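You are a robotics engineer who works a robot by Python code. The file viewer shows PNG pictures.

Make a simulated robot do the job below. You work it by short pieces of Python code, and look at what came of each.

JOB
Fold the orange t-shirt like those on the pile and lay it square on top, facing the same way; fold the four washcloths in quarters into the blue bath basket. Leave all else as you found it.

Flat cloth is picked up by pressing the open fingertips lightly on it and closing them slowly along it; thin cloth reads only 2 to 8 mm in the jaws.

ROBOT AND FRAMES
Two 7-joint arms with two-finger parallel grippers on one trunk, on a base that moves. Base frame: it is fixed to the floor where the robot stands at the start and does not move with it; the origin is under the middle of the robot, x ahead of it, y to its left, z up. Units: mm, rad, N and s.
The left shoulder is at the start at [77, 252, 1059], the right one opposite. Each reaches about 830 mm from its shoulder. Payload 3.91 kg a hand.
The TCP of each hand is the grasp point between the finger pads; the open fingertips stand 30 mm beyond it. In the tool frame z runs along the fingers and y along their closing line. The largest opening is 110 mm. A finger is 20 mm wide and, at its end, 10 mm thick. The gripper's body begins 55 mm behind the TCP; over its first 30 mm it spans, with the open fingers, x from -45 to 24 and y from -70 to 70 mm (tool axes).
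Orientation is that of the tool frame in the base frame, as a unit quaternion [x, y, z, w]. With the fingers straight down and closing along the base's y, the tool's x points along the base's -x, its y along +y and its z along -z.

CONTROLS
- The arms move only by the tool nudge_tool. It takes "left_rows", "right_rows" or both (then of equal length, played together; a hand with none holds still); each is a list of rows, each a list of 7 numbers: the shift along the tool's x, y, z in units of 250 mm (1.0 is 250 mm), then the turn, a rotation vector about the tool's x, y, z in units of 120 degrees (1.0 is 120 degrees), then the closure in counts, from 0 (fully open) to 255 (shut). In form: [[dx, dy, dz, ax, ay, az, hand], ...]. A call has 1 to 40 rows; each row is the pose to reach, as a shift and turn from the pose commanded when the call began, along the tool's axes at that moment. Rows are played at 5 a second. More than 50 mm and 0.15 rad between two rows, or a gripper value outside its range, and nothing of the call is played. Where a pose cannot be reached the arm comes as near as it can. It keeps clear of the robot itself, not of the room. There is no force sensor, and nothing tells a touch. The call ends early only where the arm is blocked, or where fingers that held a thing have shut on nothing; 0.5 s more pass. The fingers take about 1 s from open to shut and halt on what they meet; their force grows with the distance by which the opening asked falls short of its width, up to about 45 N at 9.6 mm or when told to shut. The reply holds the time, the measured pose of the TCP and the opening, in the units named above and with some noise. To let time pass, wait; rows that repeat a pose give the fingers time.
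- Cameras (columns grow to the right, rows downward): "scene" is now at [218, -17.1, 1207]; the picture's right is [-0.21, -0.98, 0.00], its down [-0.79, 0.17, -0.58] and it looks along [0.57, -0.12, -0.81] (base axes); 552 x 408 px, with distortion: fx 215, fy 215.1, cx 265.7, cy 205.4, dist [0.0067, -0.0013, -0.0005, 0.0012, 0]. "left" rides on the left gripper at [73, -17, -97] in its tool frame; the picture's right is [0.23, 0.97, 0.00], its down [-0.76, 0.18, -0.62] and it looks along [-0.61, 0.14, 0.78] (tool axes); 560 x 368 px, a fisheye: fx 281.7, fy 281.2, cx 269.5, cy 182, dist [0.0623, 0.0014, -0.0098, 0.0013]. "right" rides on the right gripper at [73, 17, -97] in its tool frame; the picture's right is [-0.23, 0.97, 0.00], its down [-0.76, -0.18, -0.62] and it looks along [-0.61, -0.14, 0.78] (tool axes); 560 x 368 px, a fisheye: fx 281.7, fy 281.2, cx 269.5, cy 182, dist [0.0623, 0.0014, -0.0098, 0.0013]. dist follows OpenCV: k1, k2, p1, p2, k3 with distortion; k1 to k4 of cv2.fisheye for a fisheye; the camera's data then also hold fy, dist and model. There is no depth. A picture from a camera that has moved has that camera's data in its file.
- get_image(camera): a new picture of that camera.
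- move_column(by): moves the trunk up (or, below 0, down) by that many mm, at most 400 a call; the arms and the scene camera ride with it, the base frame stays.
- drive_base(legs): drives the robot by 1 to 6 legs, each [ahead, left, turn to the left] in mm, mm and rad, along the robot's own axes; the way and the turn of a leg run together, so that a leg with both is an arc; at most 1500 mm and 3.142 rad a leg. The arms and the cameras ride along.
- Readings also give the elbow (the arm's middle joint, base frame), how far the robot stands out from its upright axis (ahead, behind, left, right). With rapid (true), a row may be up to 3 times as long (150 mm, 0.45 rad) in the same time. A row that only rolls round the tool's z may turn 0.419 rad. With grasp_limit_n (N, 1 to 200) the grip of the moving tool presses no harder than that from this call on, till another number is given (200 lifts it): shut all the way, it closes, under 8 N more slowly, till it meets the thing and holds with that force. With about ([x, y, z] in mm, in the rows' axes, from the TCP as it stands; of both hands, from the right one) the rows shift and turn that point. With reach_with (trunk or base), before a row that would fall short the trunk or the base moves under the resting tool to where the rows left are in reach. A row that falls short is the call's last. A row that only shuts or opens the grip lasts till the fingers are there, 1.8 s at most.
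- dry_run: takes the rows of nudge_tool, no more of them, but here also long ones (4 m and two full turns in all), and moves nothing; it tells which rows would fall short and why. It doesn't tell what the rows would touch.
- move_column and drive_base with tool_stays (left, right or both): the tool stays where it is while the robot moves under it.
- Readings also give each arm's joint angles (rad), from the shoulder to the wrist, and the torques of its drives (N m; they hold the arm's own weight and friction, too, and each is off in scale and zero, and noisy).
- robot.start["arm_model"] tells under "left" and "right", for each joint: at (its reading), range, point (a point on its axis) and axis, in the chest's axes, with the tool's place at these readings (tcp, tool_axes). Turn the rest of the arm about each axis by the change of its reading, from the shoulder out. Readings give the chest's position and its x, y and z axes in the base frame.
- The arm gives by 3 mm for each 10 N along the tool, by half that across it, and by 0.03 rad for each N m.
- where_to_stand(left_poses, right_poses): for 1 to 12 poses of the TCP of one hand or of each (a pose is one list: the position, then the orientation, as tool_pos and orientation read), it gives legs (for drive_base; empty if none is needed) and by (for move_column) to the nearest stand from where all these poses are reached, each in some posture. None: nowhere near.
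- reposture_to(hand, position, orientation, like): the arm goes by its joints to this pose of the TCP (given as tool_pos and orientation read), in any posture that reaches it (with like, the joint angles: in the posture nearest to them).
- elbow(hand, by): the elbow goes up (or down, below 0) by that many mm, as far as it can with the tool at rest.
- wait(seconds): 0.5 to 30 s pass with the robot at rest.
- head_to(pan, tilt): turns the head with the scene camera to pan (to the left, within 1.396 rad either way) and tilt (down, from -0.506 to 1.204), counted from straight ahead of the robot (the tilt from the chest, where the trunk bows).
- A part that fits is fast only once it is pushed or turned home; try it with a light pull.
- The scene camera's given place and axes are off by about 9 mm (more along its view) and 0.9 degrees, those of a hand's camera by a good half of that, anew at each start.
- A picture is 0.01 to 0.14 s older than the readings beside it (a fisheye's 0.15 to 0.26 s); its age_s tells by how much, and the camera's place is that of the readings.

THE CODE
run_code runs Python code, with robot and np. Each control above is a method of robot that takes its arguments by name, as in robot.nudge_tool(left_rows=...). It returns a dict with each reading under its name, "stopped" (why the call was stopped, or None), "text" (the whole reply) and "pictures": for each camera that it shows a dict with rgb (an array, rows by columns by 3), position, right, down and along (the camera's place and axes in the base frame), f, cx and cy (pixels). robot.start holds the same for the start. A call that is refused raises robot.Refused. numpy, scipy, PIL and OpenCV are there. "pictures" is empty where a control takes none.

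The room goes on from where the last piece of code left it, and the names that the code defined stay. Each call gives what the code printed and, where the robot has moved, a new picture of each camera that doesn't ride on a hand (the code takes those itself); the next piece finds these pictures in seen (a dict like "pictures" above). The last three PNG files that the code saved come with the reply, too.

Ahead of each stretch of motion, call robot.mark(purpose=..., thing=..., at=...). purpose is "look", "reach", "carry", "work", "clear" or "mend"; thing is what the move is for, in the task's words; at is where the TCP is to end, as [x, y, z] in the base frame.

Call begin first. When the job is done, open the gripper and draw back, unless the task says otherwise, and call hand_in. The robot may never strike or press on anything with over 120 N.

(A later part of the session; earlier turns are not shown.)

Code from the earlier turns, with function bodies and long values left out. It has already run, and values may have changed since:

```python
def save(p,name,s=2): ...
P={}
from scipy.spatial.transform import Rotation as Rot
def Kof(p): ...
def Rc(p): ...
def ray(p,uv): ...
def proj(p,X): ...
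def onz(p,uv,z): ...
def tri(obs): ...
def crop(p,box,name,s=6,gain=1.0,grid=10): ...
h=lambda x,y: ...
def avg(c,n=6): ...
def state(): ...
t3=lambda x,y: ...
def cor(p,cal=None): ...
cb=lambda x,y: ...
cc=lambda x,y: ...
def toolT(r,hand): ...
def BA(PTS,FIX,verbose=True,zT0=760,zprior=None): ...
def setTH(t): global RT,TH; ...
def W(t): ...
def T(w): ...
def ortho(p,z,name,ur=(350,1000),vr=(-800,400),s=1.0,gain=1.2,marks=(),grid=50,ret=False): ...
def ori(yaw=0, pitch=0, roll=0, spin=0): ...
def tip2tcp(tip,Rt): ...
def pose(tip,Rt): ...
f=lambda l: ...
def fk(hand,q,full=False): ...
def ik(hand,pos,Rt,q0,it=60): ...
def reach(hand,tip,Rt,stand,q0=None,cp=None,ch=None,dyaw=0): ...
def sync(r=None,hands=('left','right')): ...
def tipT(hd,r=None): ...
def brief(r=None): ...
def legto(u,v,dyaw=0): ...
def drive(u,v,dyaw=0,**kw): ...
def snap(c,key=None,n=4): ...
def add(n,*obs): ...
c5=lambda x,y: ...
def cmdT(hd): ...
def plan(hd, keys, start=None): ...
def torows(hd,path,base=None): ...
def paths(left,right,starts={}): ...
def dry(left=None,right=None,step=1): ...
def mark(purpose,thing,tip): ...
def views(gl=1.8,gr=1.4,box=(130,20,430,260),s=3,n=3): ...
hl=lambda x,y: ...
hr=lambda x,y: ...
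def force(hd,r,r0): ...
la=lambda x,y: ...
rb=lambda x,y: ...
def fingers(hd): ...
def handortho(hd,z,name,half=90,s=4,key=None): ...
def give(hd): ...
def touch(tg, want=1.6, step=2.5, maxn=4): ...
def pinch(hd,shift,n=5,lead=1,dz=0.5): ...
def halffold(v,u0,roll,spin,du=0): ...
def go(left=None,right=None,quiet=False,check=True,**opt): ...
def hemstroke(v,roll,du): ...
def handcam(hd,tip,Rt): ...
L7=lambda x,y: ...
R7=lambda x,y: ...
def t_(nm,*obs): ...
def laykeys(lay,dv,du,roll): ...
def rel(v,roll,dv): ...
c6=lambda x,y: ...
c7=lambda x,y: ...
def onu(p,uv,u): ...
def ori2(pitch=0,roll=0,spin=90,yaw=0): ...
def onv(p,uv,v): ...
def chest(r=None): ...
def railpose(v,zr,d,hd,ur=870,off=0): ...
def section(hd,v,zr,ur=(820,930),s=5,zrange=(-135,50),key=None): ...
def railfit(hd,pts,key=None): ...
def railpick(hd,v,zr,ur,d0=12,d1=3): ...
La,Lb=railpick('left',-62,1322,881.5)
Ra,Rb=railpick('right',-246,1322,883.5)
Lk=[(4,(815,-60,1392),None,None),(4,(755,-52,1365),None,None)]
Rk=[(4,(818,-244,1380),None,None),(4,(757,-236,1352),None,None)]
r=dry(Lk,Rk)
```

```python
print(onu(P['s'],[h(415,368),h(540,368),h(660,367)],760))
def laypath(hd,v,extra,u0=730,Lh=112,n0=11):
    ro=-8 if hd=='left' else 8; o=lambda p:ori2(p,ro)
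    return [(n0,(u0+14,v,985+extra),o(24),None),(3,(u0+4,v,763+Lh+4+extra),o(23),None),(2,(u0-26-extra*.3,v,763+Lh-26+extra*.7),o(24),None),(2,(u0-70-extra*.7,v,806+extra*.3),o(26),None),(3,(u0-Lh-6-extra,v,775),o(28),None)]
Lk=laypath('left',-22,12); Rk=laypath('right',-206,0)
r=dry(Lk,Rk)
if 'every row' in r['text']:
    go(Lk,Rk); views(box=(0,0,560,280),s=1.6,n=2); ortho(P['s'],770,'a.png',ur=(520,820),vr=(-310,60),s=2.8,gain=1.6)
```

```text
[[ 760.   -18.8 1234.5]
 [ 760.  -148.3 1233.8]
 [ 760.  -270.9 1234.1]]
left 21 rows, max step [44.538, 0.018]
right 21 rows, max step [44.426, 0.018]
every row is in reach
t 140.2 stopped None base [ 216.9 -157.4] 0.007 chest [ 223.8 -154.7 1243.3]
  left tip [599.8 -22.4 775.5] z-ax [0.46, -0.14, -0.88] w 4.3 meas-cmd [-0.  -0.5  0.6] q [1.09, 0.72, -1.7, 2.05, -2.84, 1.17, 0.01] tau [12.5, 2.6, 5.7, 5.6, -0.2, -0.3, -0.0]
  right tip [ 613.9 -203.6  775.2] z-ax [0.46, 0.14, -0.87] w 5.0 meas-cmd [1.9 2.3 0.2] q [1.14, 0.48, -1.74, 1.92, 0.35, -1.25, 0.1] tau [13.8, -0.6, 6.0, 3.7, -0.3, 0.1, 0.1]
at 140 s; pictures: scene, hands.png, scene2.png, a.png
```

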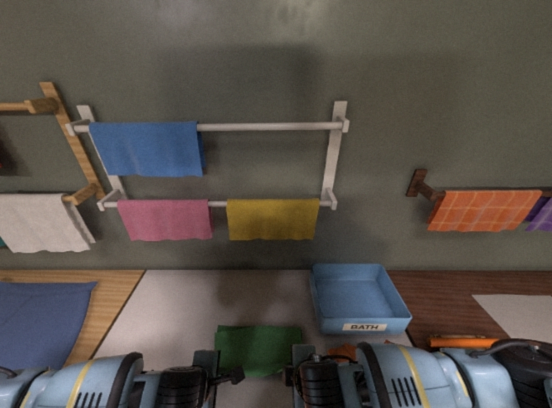

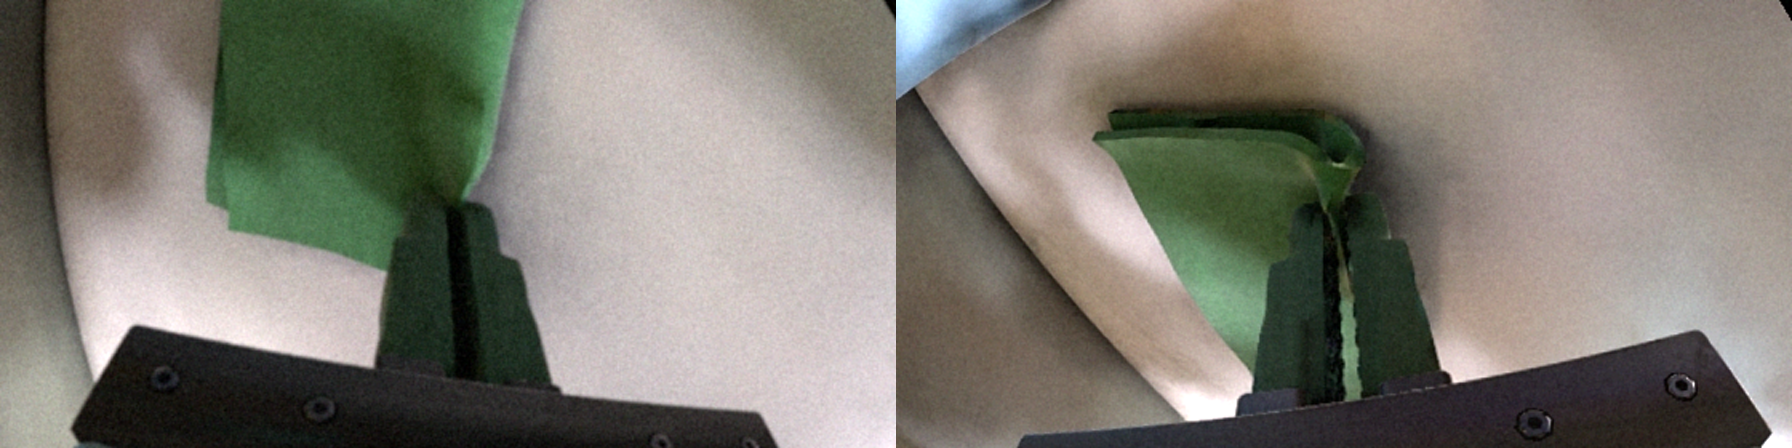

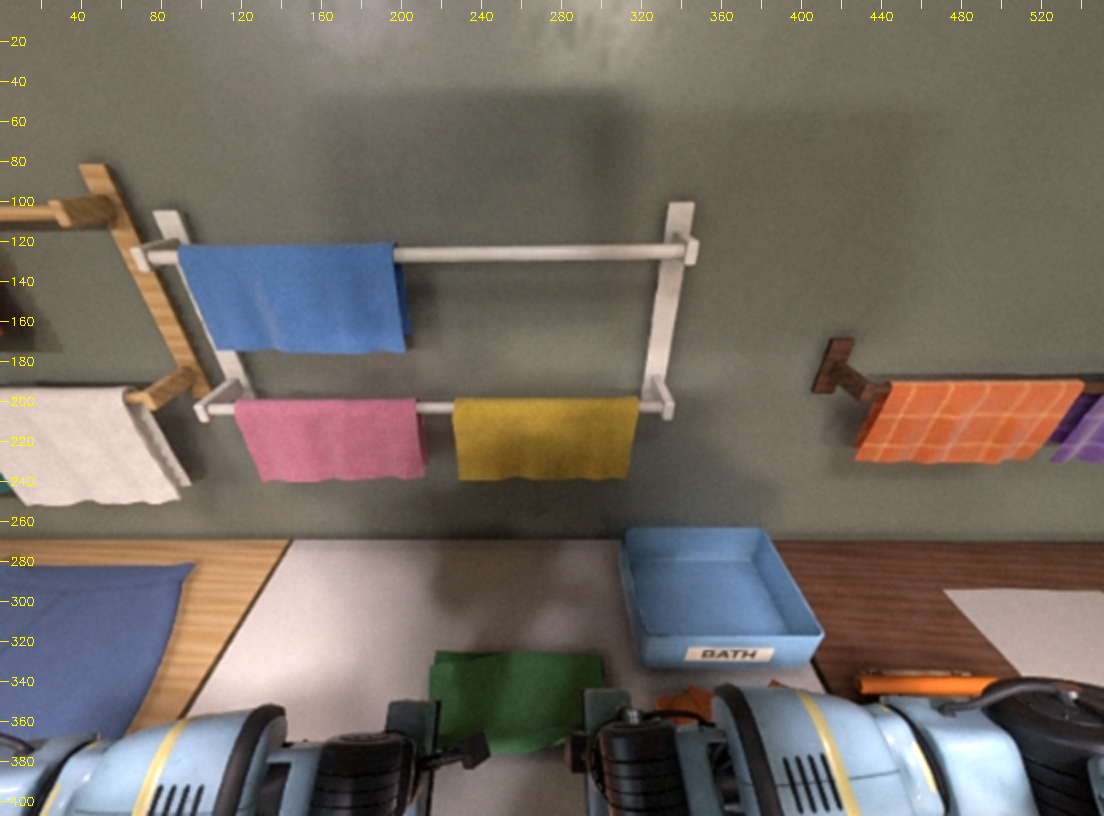

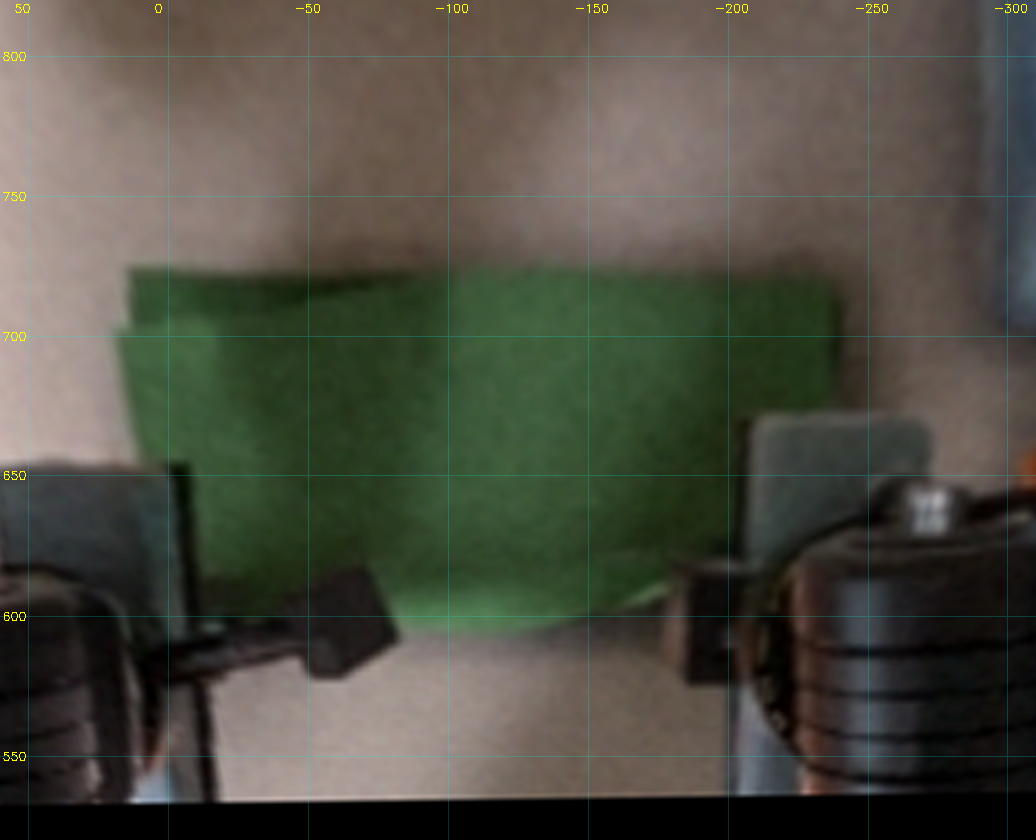

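```python
sync()
def relpath(hd):
    t,Rt,w=cmdT(hd); ro=-8 if hd=='left' else 8
    return [(2,t+[-2,0,4],None,24),(2,t+[-26,0,14],ori2(24,ro),30)]
mark('clear','green washcloth',(655,-112,800))
Lk=relpath('left')+[(3,(590,10,850),ori2(18,-8),36),(10,(640,110,1010),ori2(20,-8),42)]
Rk=relpath('right')+[(3,(595,-195,835),ori2(16,6,spin=78),45),(10,(655,-113,815),ori(spin=0),70)]
r=dry(Lk,Rk)
if 'every row' in r['text']:
    go(Lk,Rk,grasp_limit_n=200); sync(); views(box=(0,0,560,280),s=1.6,n=3); ortho(P['r'],770,'a.png',ur=(560,780),vr=(-280,50),s=3,gain=2,marks=fingers('right'),grid=20)
```

```text
left 17 rows, max step [28.345, 0.041]
right 17 rows, max step [21.716, 0.188]
every row is in reach
Traceback (most recent call last):
  File "code70", line 11, in <module>
    go(Lk,Rk,grasp_limit_n=200); sync(); views(box=(0,0,560,280),s=1.6,n=3); ortho(P['r'],770,'a.png',ur=(560,780),vr=(-280,50),s=3,gain=2,marks=fingers('right'),grid=20)
    ~~^^^^^^^^^^^^^^^^^^^^^^^^^
  File "code36", line 5, in go
    mx=torows(hd,v)[1]; assert (mx[0]<50 and mx[1]<0.15) or opt.get('rapid') or not check,(hd,mx)
                               ^^^^^^^^^^^^^^^^^^^^^^^^^^^^^^^^^^^^^^^^^^^^^^^^^^^^^^^^^^
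AssertionError: ('right', [np.float64(21.715525212921865), 0.18768585054826975])
at 140 s; pictures: scene
```

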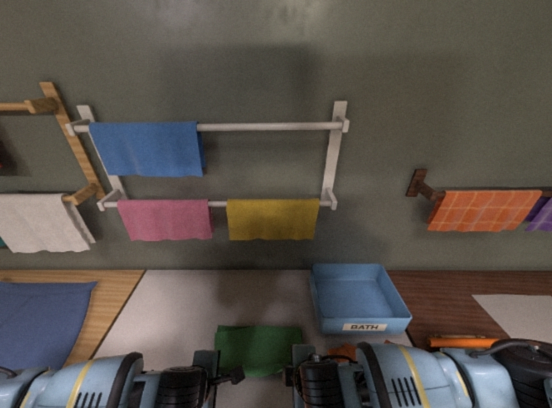

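```python
def paths(left,right,starts={}):
    K=10
    ps={}
    for hd,k in [('left',left),('right',right)]:
        if k:
            s=starts.get(hd) or cmdT(hd)
            ps[hd]=[s]+plan(hd,[(n*K,a,b,c) for n,a,b,c in k],s)
    N=max(len(v) for v in ps.values())
    ps={hd:v+[v[-1]]*(N-len(v)) for hd,v in ps.items()}
    c=np.full(N-1,1/K)
    for hd,v in ps.items():
        tc=np.array([tip2tcp(a,b) for a,b,w in v]); RR=Rot.from_matrix(np.array([b for a,b,w in v]))
        c=np.maximum(c,np.maximum(np.linalg.norm(np.diff(tc,axis=0),axis=1)/43,(RR[:-1].inv()*RR[1:]).magnitude()/0.128))
    C=np.r_[0,np.cumsum(c)]; n=int(np.ceil(C[-1]-1e-6)); idx=[int(np.argmin(np.abs(C-C[-1]*i/n))) for i in range(1,n+1)]
    return {hd:[v[i] for i in idx] for hd,v in ps.items()},n
r=dry(Lk,Rk)
if 'every row' in r['text']:
    go(Lk,Rk,grasp_limit_n=200); sync(); views(box=(0,0,560,280),s=1.6,n=3); ortho(P['r'],770,'a.png',ur=(560,780),vr=(-280,50),s=3,gain=2,marks=fingers('right'),grid=20)
```

```text
left 20 rows, max step [27.114, 0.043]
right 20 rows, max step [21.775, 0.133]
every row is in reach
t 144.8 stopped None base [ 216.9 -157.4] 0.007 chest [ 223.4 -154.7 1243.7]
  left tip [ 638.7  110.9 1009.3] z-ax [0.34, -0.15, -0.93] w 41.2 meas-cmd [-1.4  1.1 -0.7] q [1.58, 1.19, -1.42, 2.26, -1.9, 1.29, -0.5] tau [12.3, 2.7, 7.7, 2.4, -0.2, -0.4, 0.1]
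  right tip [ 654.9 -113.   814.8] z-ax [0.0, 0.0, -1.0] w 69.7 meas-cmd [-0.2  0.  -0.2] q [1.08, 0.02, -1.2, 1.31, 0.79, -1.66, 1.13] tau [17.7, -3.7, 5.1, 4.3, -0.0, 0.0, 0.1]
at 145 s; pictures: scene, hands.png, scene2.png, a.png
```

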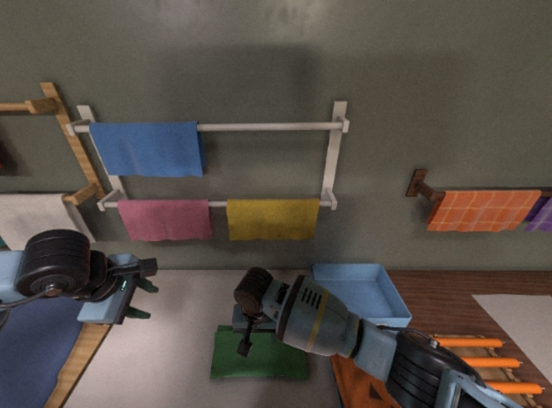

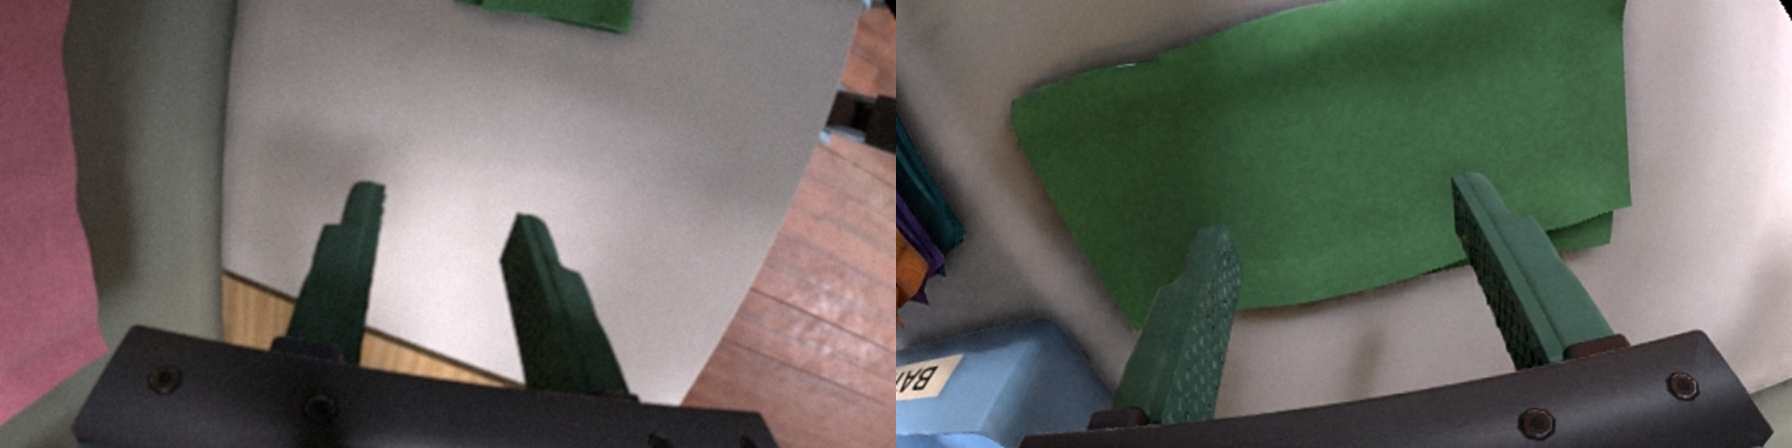

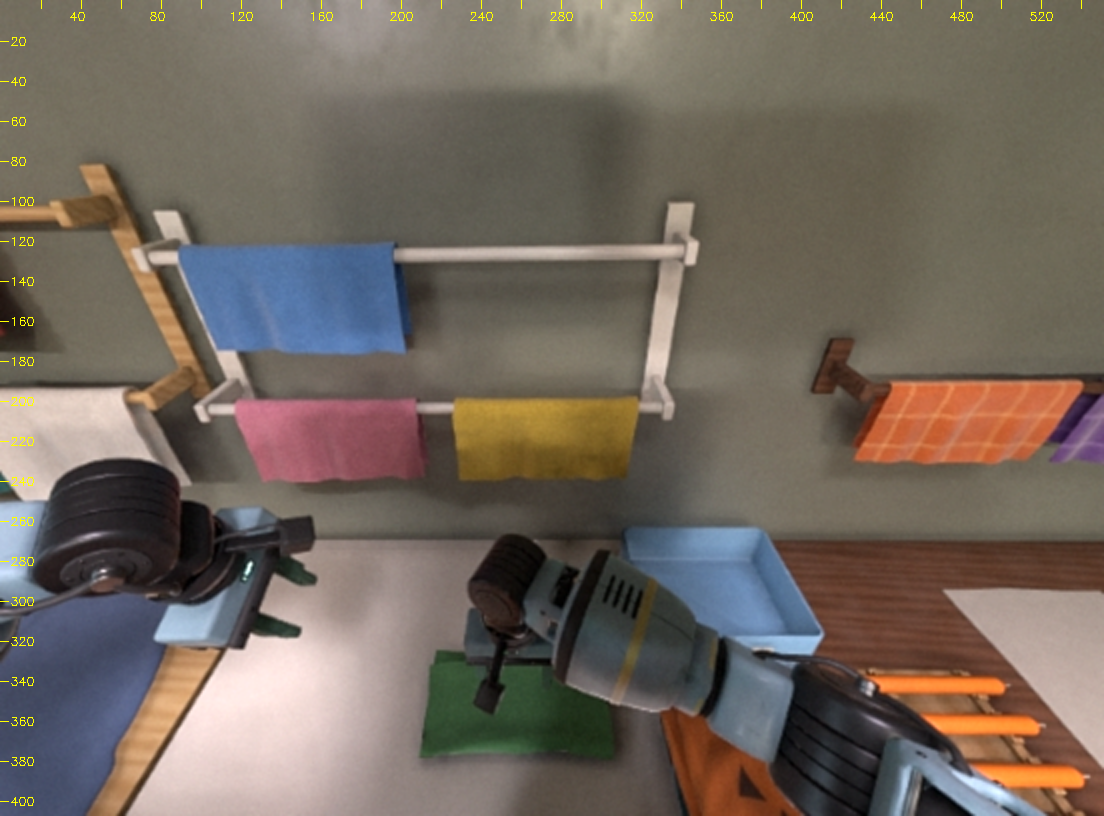

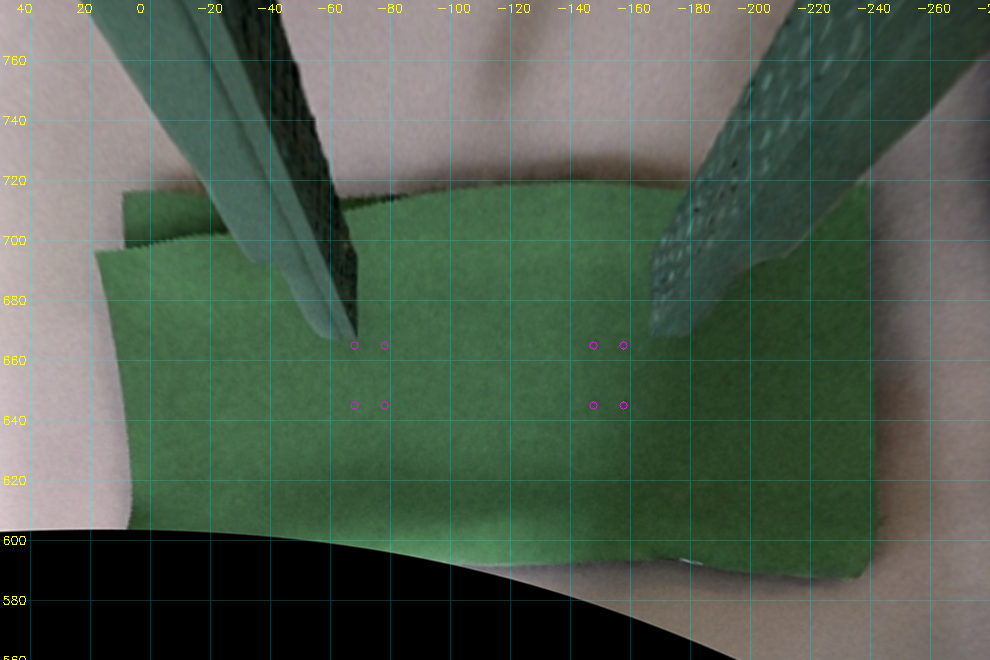

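```python
mark('work','green washcloth: fold in quarters',(653,-116,965))
go(None,[(3,(653,-116,778),None,None)],quiet=True)
touch({'right':(653,-116,763.5)},want=2.0,step=2)
Rk=pinch('right',(0,0,0),n=8,lead=0,dz=0)+[(1,None,None,None),(2,(653,-116,790),None,None),(5,(690,-150,930),None,None)]
go(None,Rk); views(box=(0,0,560,280),s=1.6,n=3)
```

```text
give {'right': np.float64(2.2)} {'right': np.float64(765.7)}
t 152.0 stopped None base [ 216.9 -157.4] 0.007 chest [ 223.4 -154.7 1243.5]
  left tip [ 638.6  110.8 1009. ] z-ax [0.34, -0.15, -0.93] w 41.2 meas-cmd [-0.1 -0.1 -0.3] q [1.58, 1.19, -1.42, 2.26, -1.9, 1.29, -0.5] tau [12.7, 2.0, 7.8, 2.6, -0.1, -0.3, 0.0]
  right tip [ 690.1 -150.9  930.1] z-ax [0.0, 0.0, -1.0] w 8.5 meas-cmd [ 0.1 -1.   0.1] q [1.3, 0.12, -1.16, 1.44, 1.03, -1.81, 1.15] tau [20.3, -1.9, 6.2, 3.4, 0.0, 0.1, 0.1]
at 153 s; pictures: scene, hands.png, scene2.png
```

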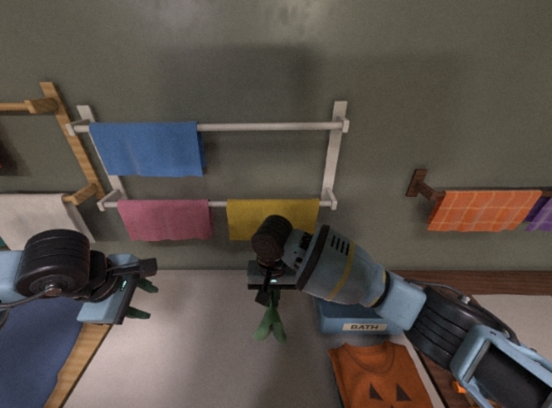

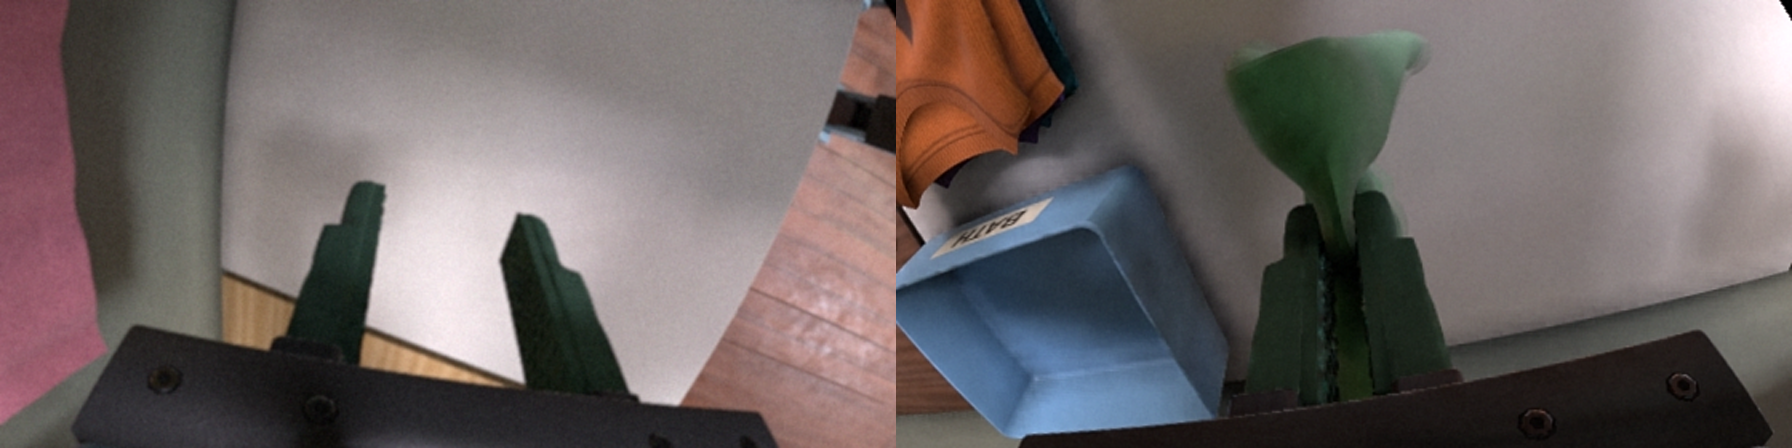

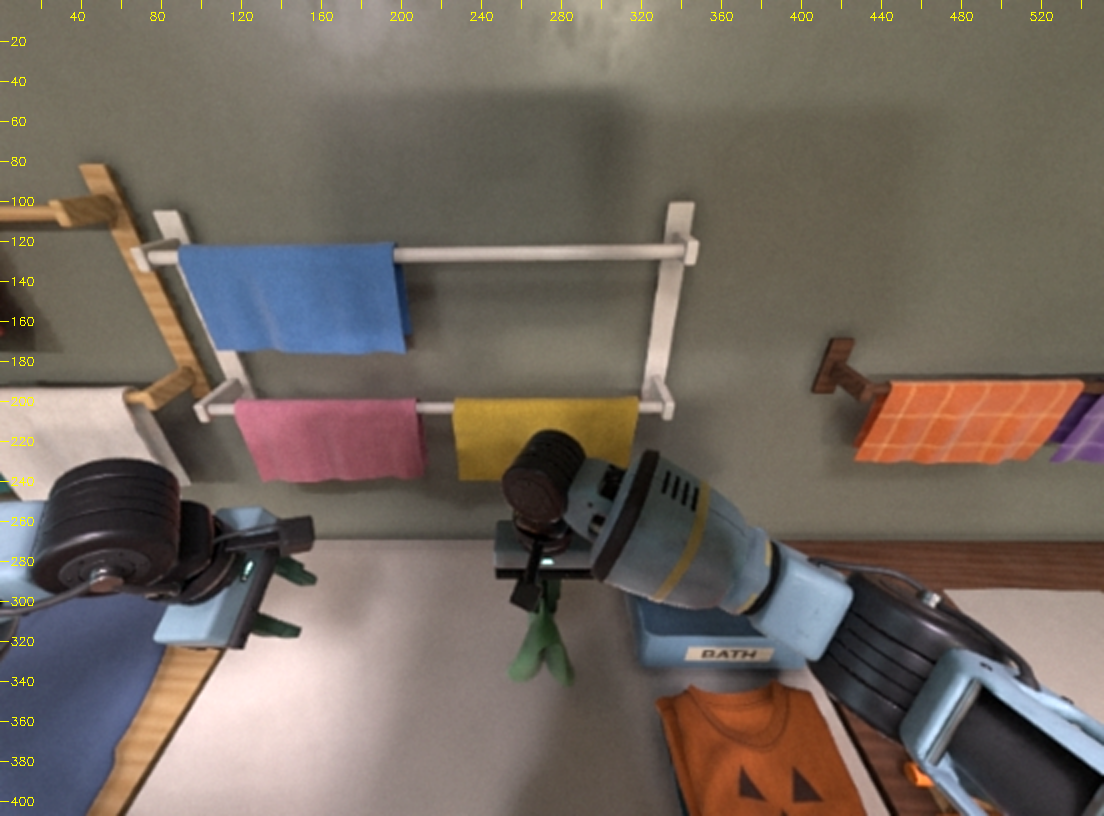

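```python
snap('right','r',3); snap('scene','s',5); snap('left','l',3)
crop(P['r'],(190,0,370,200),'a.png',5,2.2,0); crop(P['s'],(240,280,305,355),'b.png',12,1.8,0); crop(P['l'],(200,0,460,100),'c.png',4,2.2,0)
```

```text
at 154 s; pictures: a.png, b.png, c.png
```

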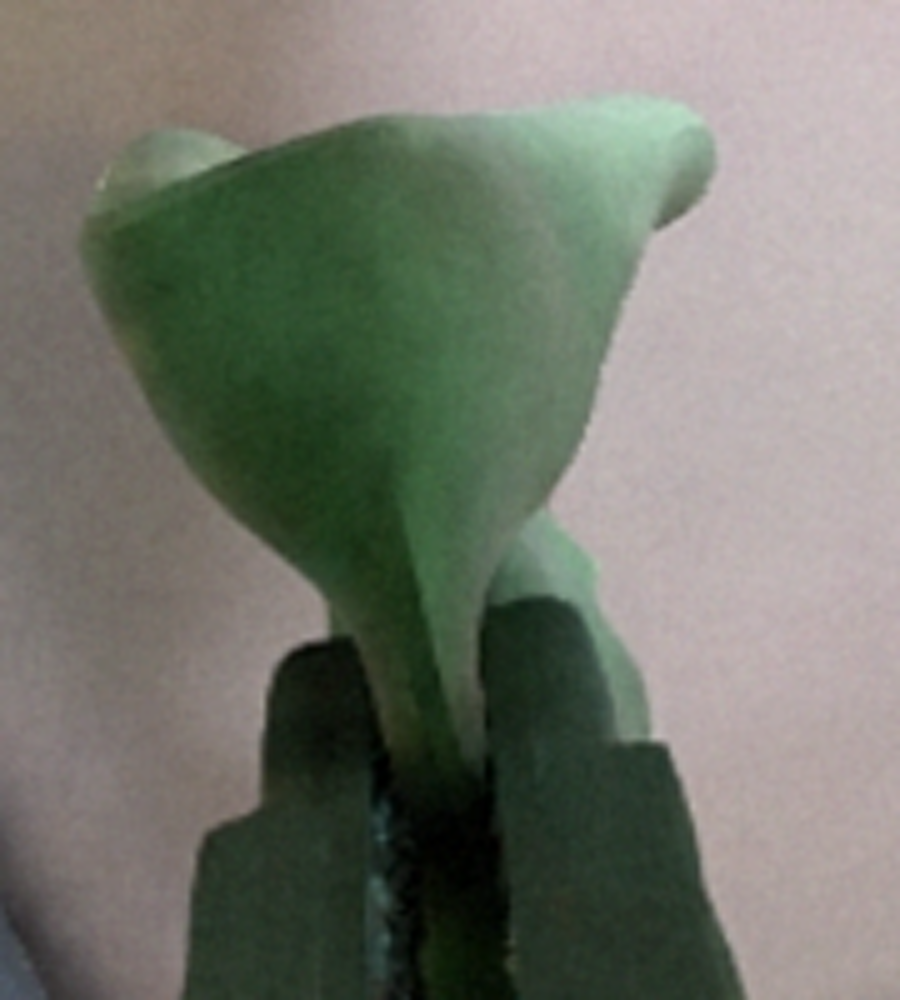

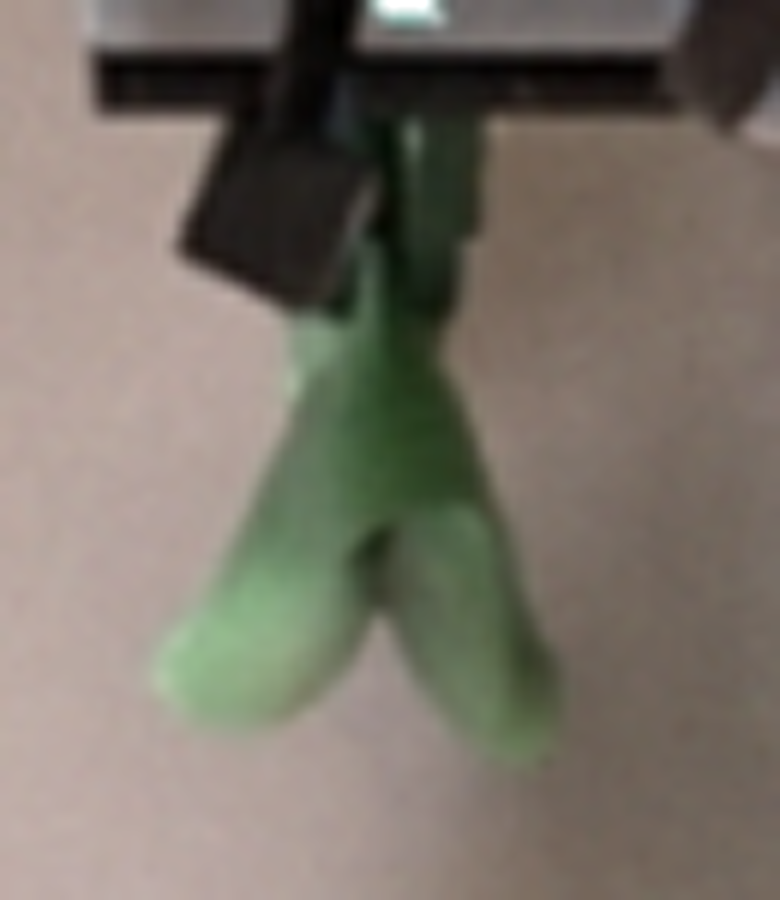

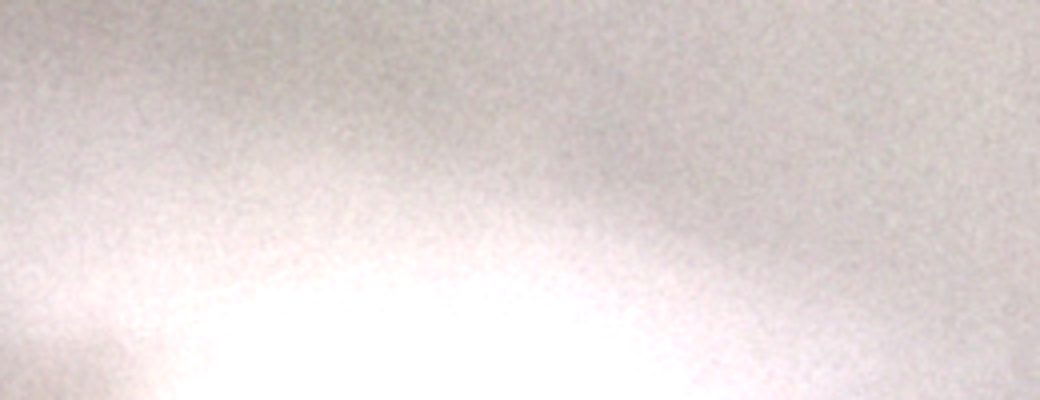

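```python
mark('carry','green washcloth into the basket',(802,-420,790))
Rk=[(5,(785,-245,915),ori(roll=10),None),(4,(800,-335,890),ori(roll=24),None),(3,(802,-385,838),ori(roll=30),None),(4,(802,-418,790),ori(roll=30),None)]
r=dry(None,Rk)
```

```text
right 16 rows, max step [36.306, 0.067]
every row is in reach
at 154 s; pictures: scene
```

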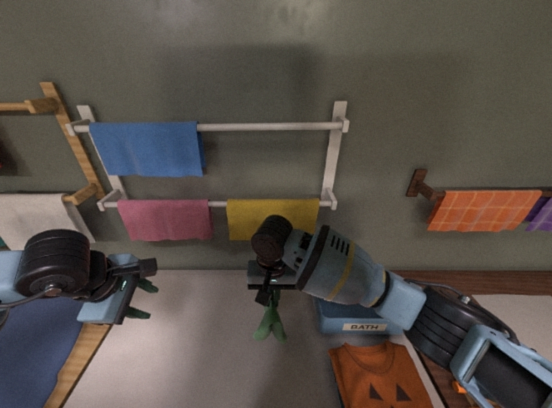

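```python
t_('towel BL',('s10',h(855,461)),('s8',h(681,129)))
t_('towel bracket',('s10',h(836,392)),('s8',h(653,46)))
t_('low bracket',('s10',h(667,417)),('s8',h(449,73)),('up',cc(968,419)))
Rk=[(5,(735,-205,905),ori(roll=26),None),(3,(785,-290,895),ori(roll=31),None),(2,(800,-345,875),ori(roll=31),None),(2,(802,-385,838),ori(roll=30),None),(4,(802,-418,790),ori(roll=30),None)]
r=dry(None,Rk)
if 'every row' in r['text']:
    go(None,Rk); views(box=(0,0,560,280),s=1.6,n=2); crop(P['r'],(180,0,520,240),'a.png',3,2.2,0)
```

```text
towel BL [ 866.6 -610.4 1026.1] 0.0
towel bracket [ 922.8 -579.6 1105.4] 3.1
low bracket [ 868.  -327.7 1100.2] 4.3
right 16 rows, max step [37.383, 0.124]
every row is in reach
t 157.5 stopped None base [ 216.9 -157.4] 0.007 chest [ 223.4 -154.7 1243.5]
  left tip [ 638.5  110.8 1009.6] z-ax [0.34, -0.15, -0.93] w 41.2 meas-cmd [-0.2 -0.1  0.3] q [1.58, 1.19, -1.42, 2.26, -1.9, 1.29, -0.5] tau [12.1, 2.0, 7.5, 2.3, -0.2, -0.4, 0.0]
  right tip [ 801.4 -418.9  789.4] z-ax [0.0, 0.5, -0.87] w 8.4 meas-cmd [-0.6 -0.9 -0.6] q [1.13, 0.43, -0.76, 0.65, 1.37, -1.36, -0.06] tau [21.4, 3.0, 3.6, 3.6, 0.6, 0.1, 0.1]
at 158 s; pictures: scene, hands.png, scene2.png, a.png
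```

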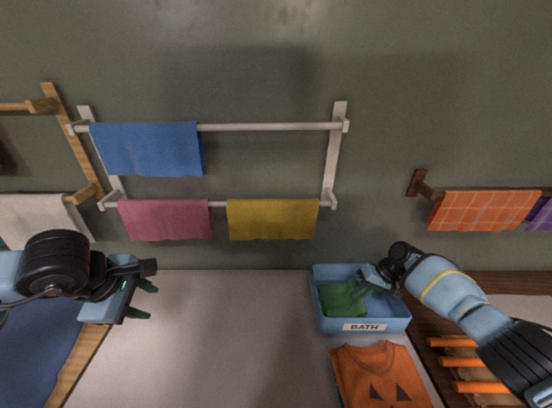

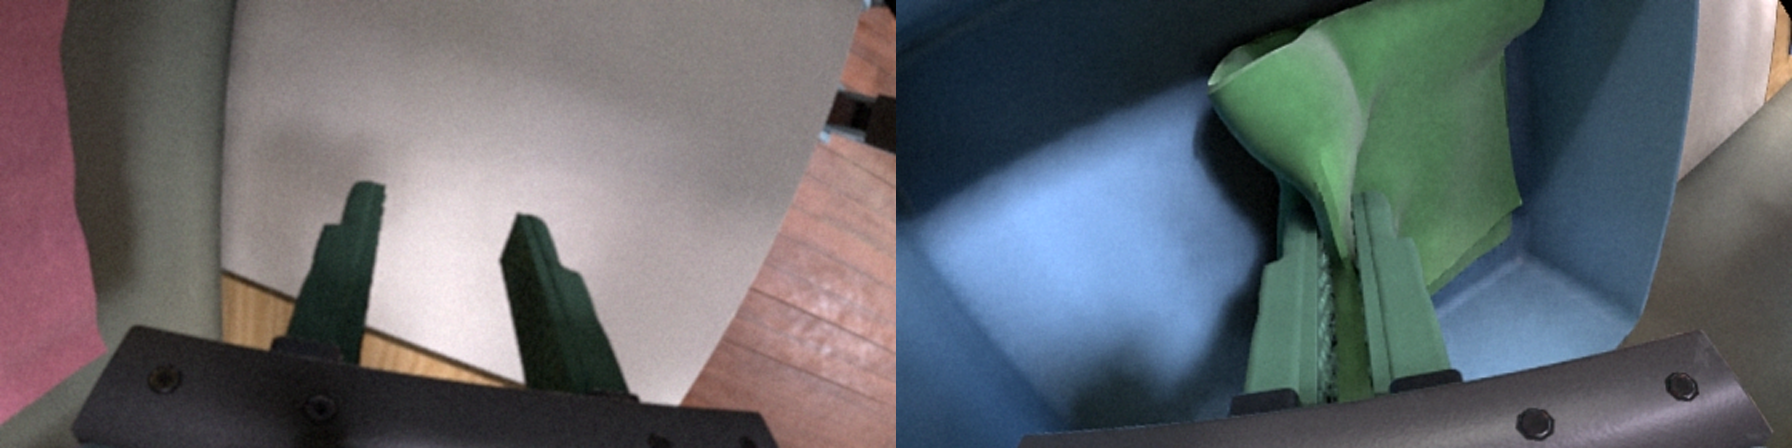

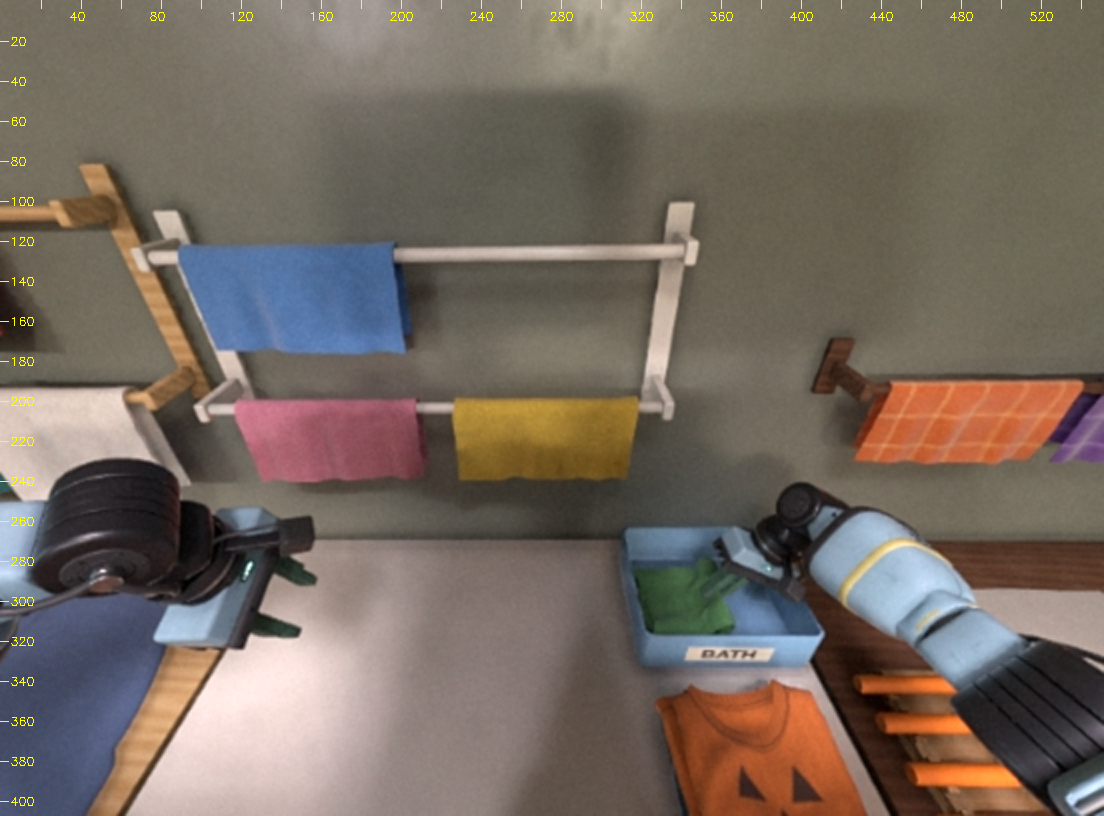

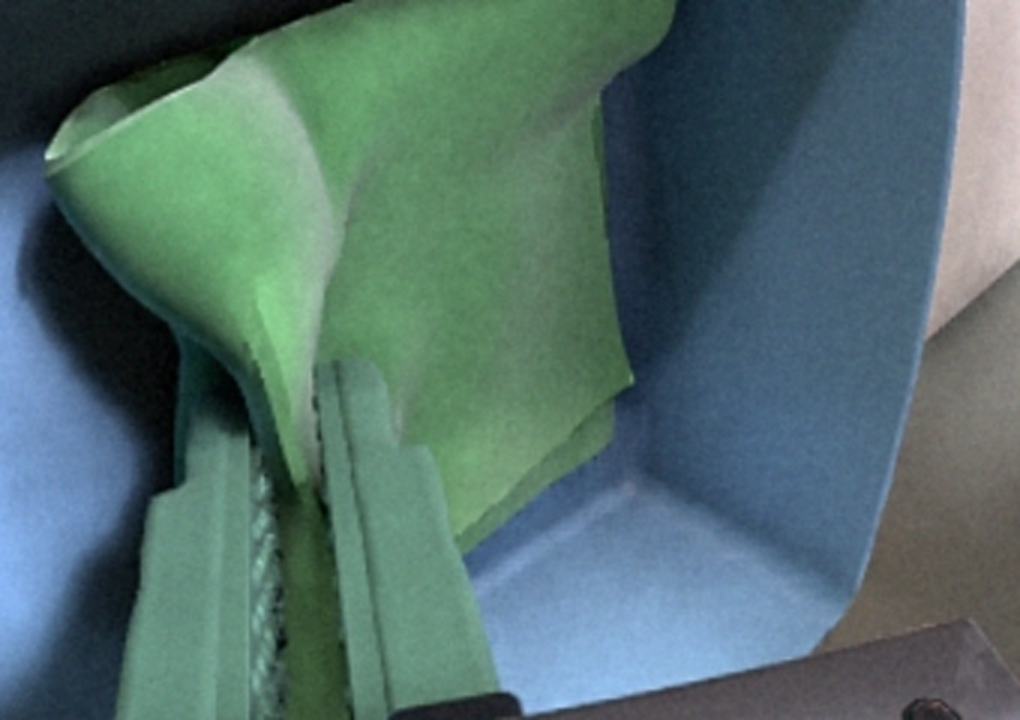

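```python
mark('clear','green washcloth',(760,-440,960))
Rk=[(2,(803,-428,786),ori(roll=24),None),(2,(803,-430,795),ori(roll=17),30),(3,(803,-462,800),ori(roll=10),34),(3,(795,-465,870),ori(roll=8,spin=12),40),(4,(745,-410,950),ori2(8,8,spin=35),44)]
r=dry(None,Rk)
if 'every row' in r['text']:
    go(None,Rk); views(box=(0,0,560,280),s=1.6,n=4); ortho(P['r'],778,'a.png',ur=(690,930),vr=(-560,-280),s=3.4,gain=2,grid=20)
```

```text
right 15 rows, max step [31.463, 0.121]
every row is in reach
t 160.9 stopped None base [ 216.9 -157.4] 0.007 chest [ 223.6 -154.7 1243.2]
  left tip [ 638.6  110.8 1009.4] z-ax [0.34, -0.15, -0.93] w 41.2 meas-cmd [-0.1 -0.1  0.1] q [1.58, 1.19, -1.42, 2.26, -1.9, 1.29, -0.5] tau [12.3, 2.1, 7.5, 2.2, -0.3, -0.4, 0.0]
  right tip [ 743.7 -410.4  950. ] z-ax [0.14, 0.14, -0.98] w 43.8 meas-cmd [-1.4 -0.4 -0. ] q [1.21, 0.78, -0.95, 1.67, 1.19, -1.58, 0.11] tau [17.5, 3.8, 7.3, 2.0, 0.1, 0.2, 0.1]
at 161 s; pictures: scene, hands.png, scene2.png, a.png
```

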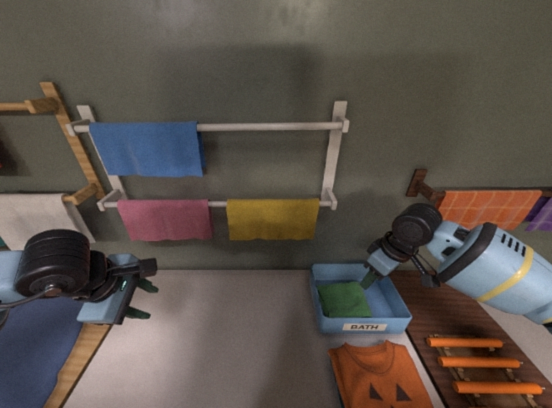

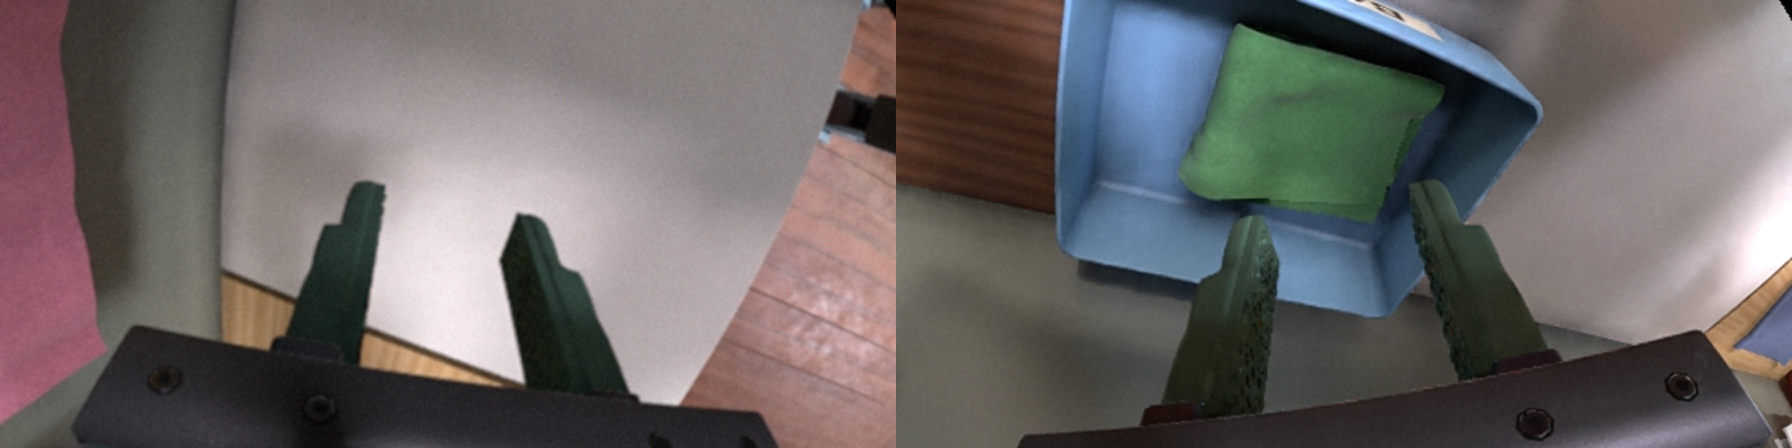

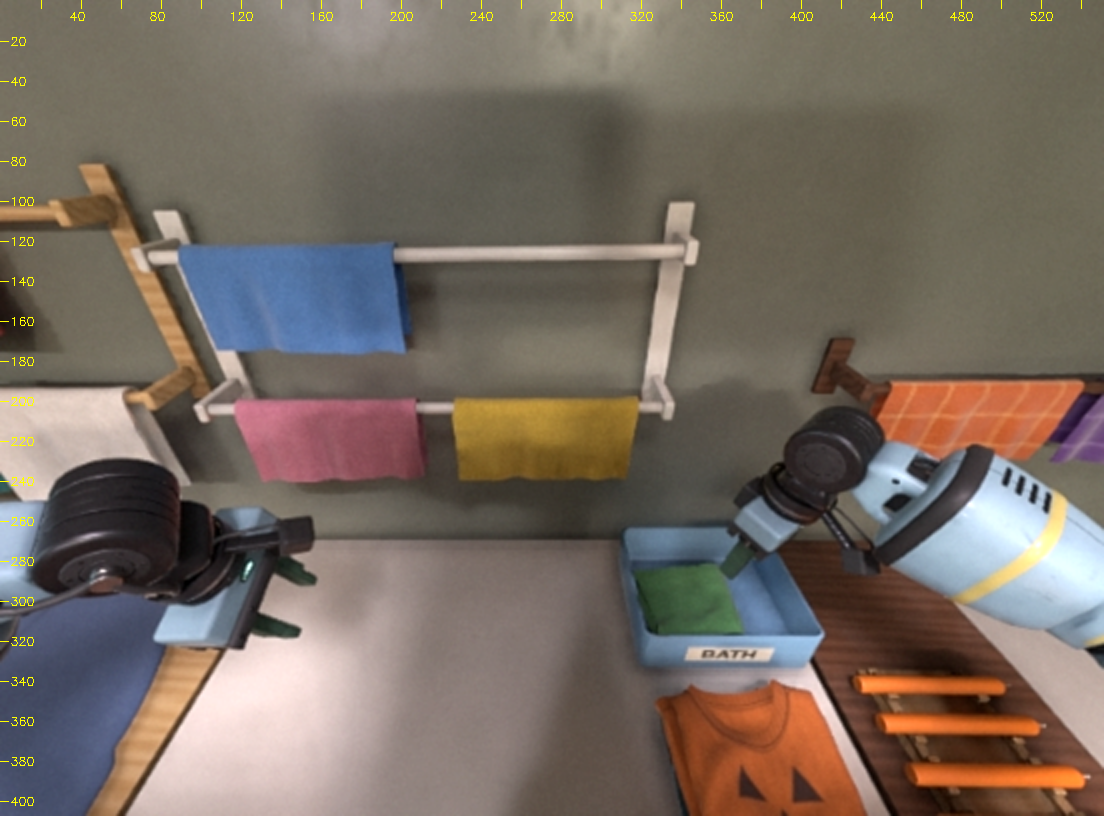

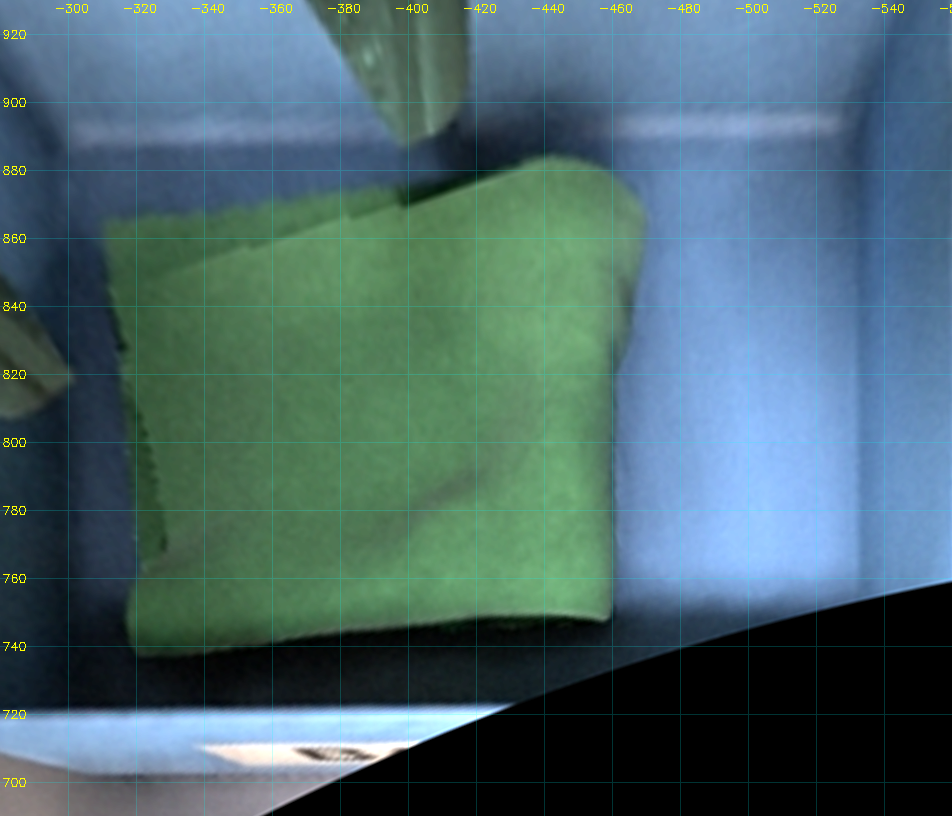

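```python
P['r11']=P['r'];P['s11']=P['s']
crop(P['s11'],(305,258,420,338),'a.png',9,1.5,0)
crop(P['r11'],(160,0,380,160),'b.png',5,1.8,0)
print(T(cor(P['r11'])['position']))
```

```text
[ 662.8 -458.1 1056.1]
at 161 s; pictures: a.png, b.png
```

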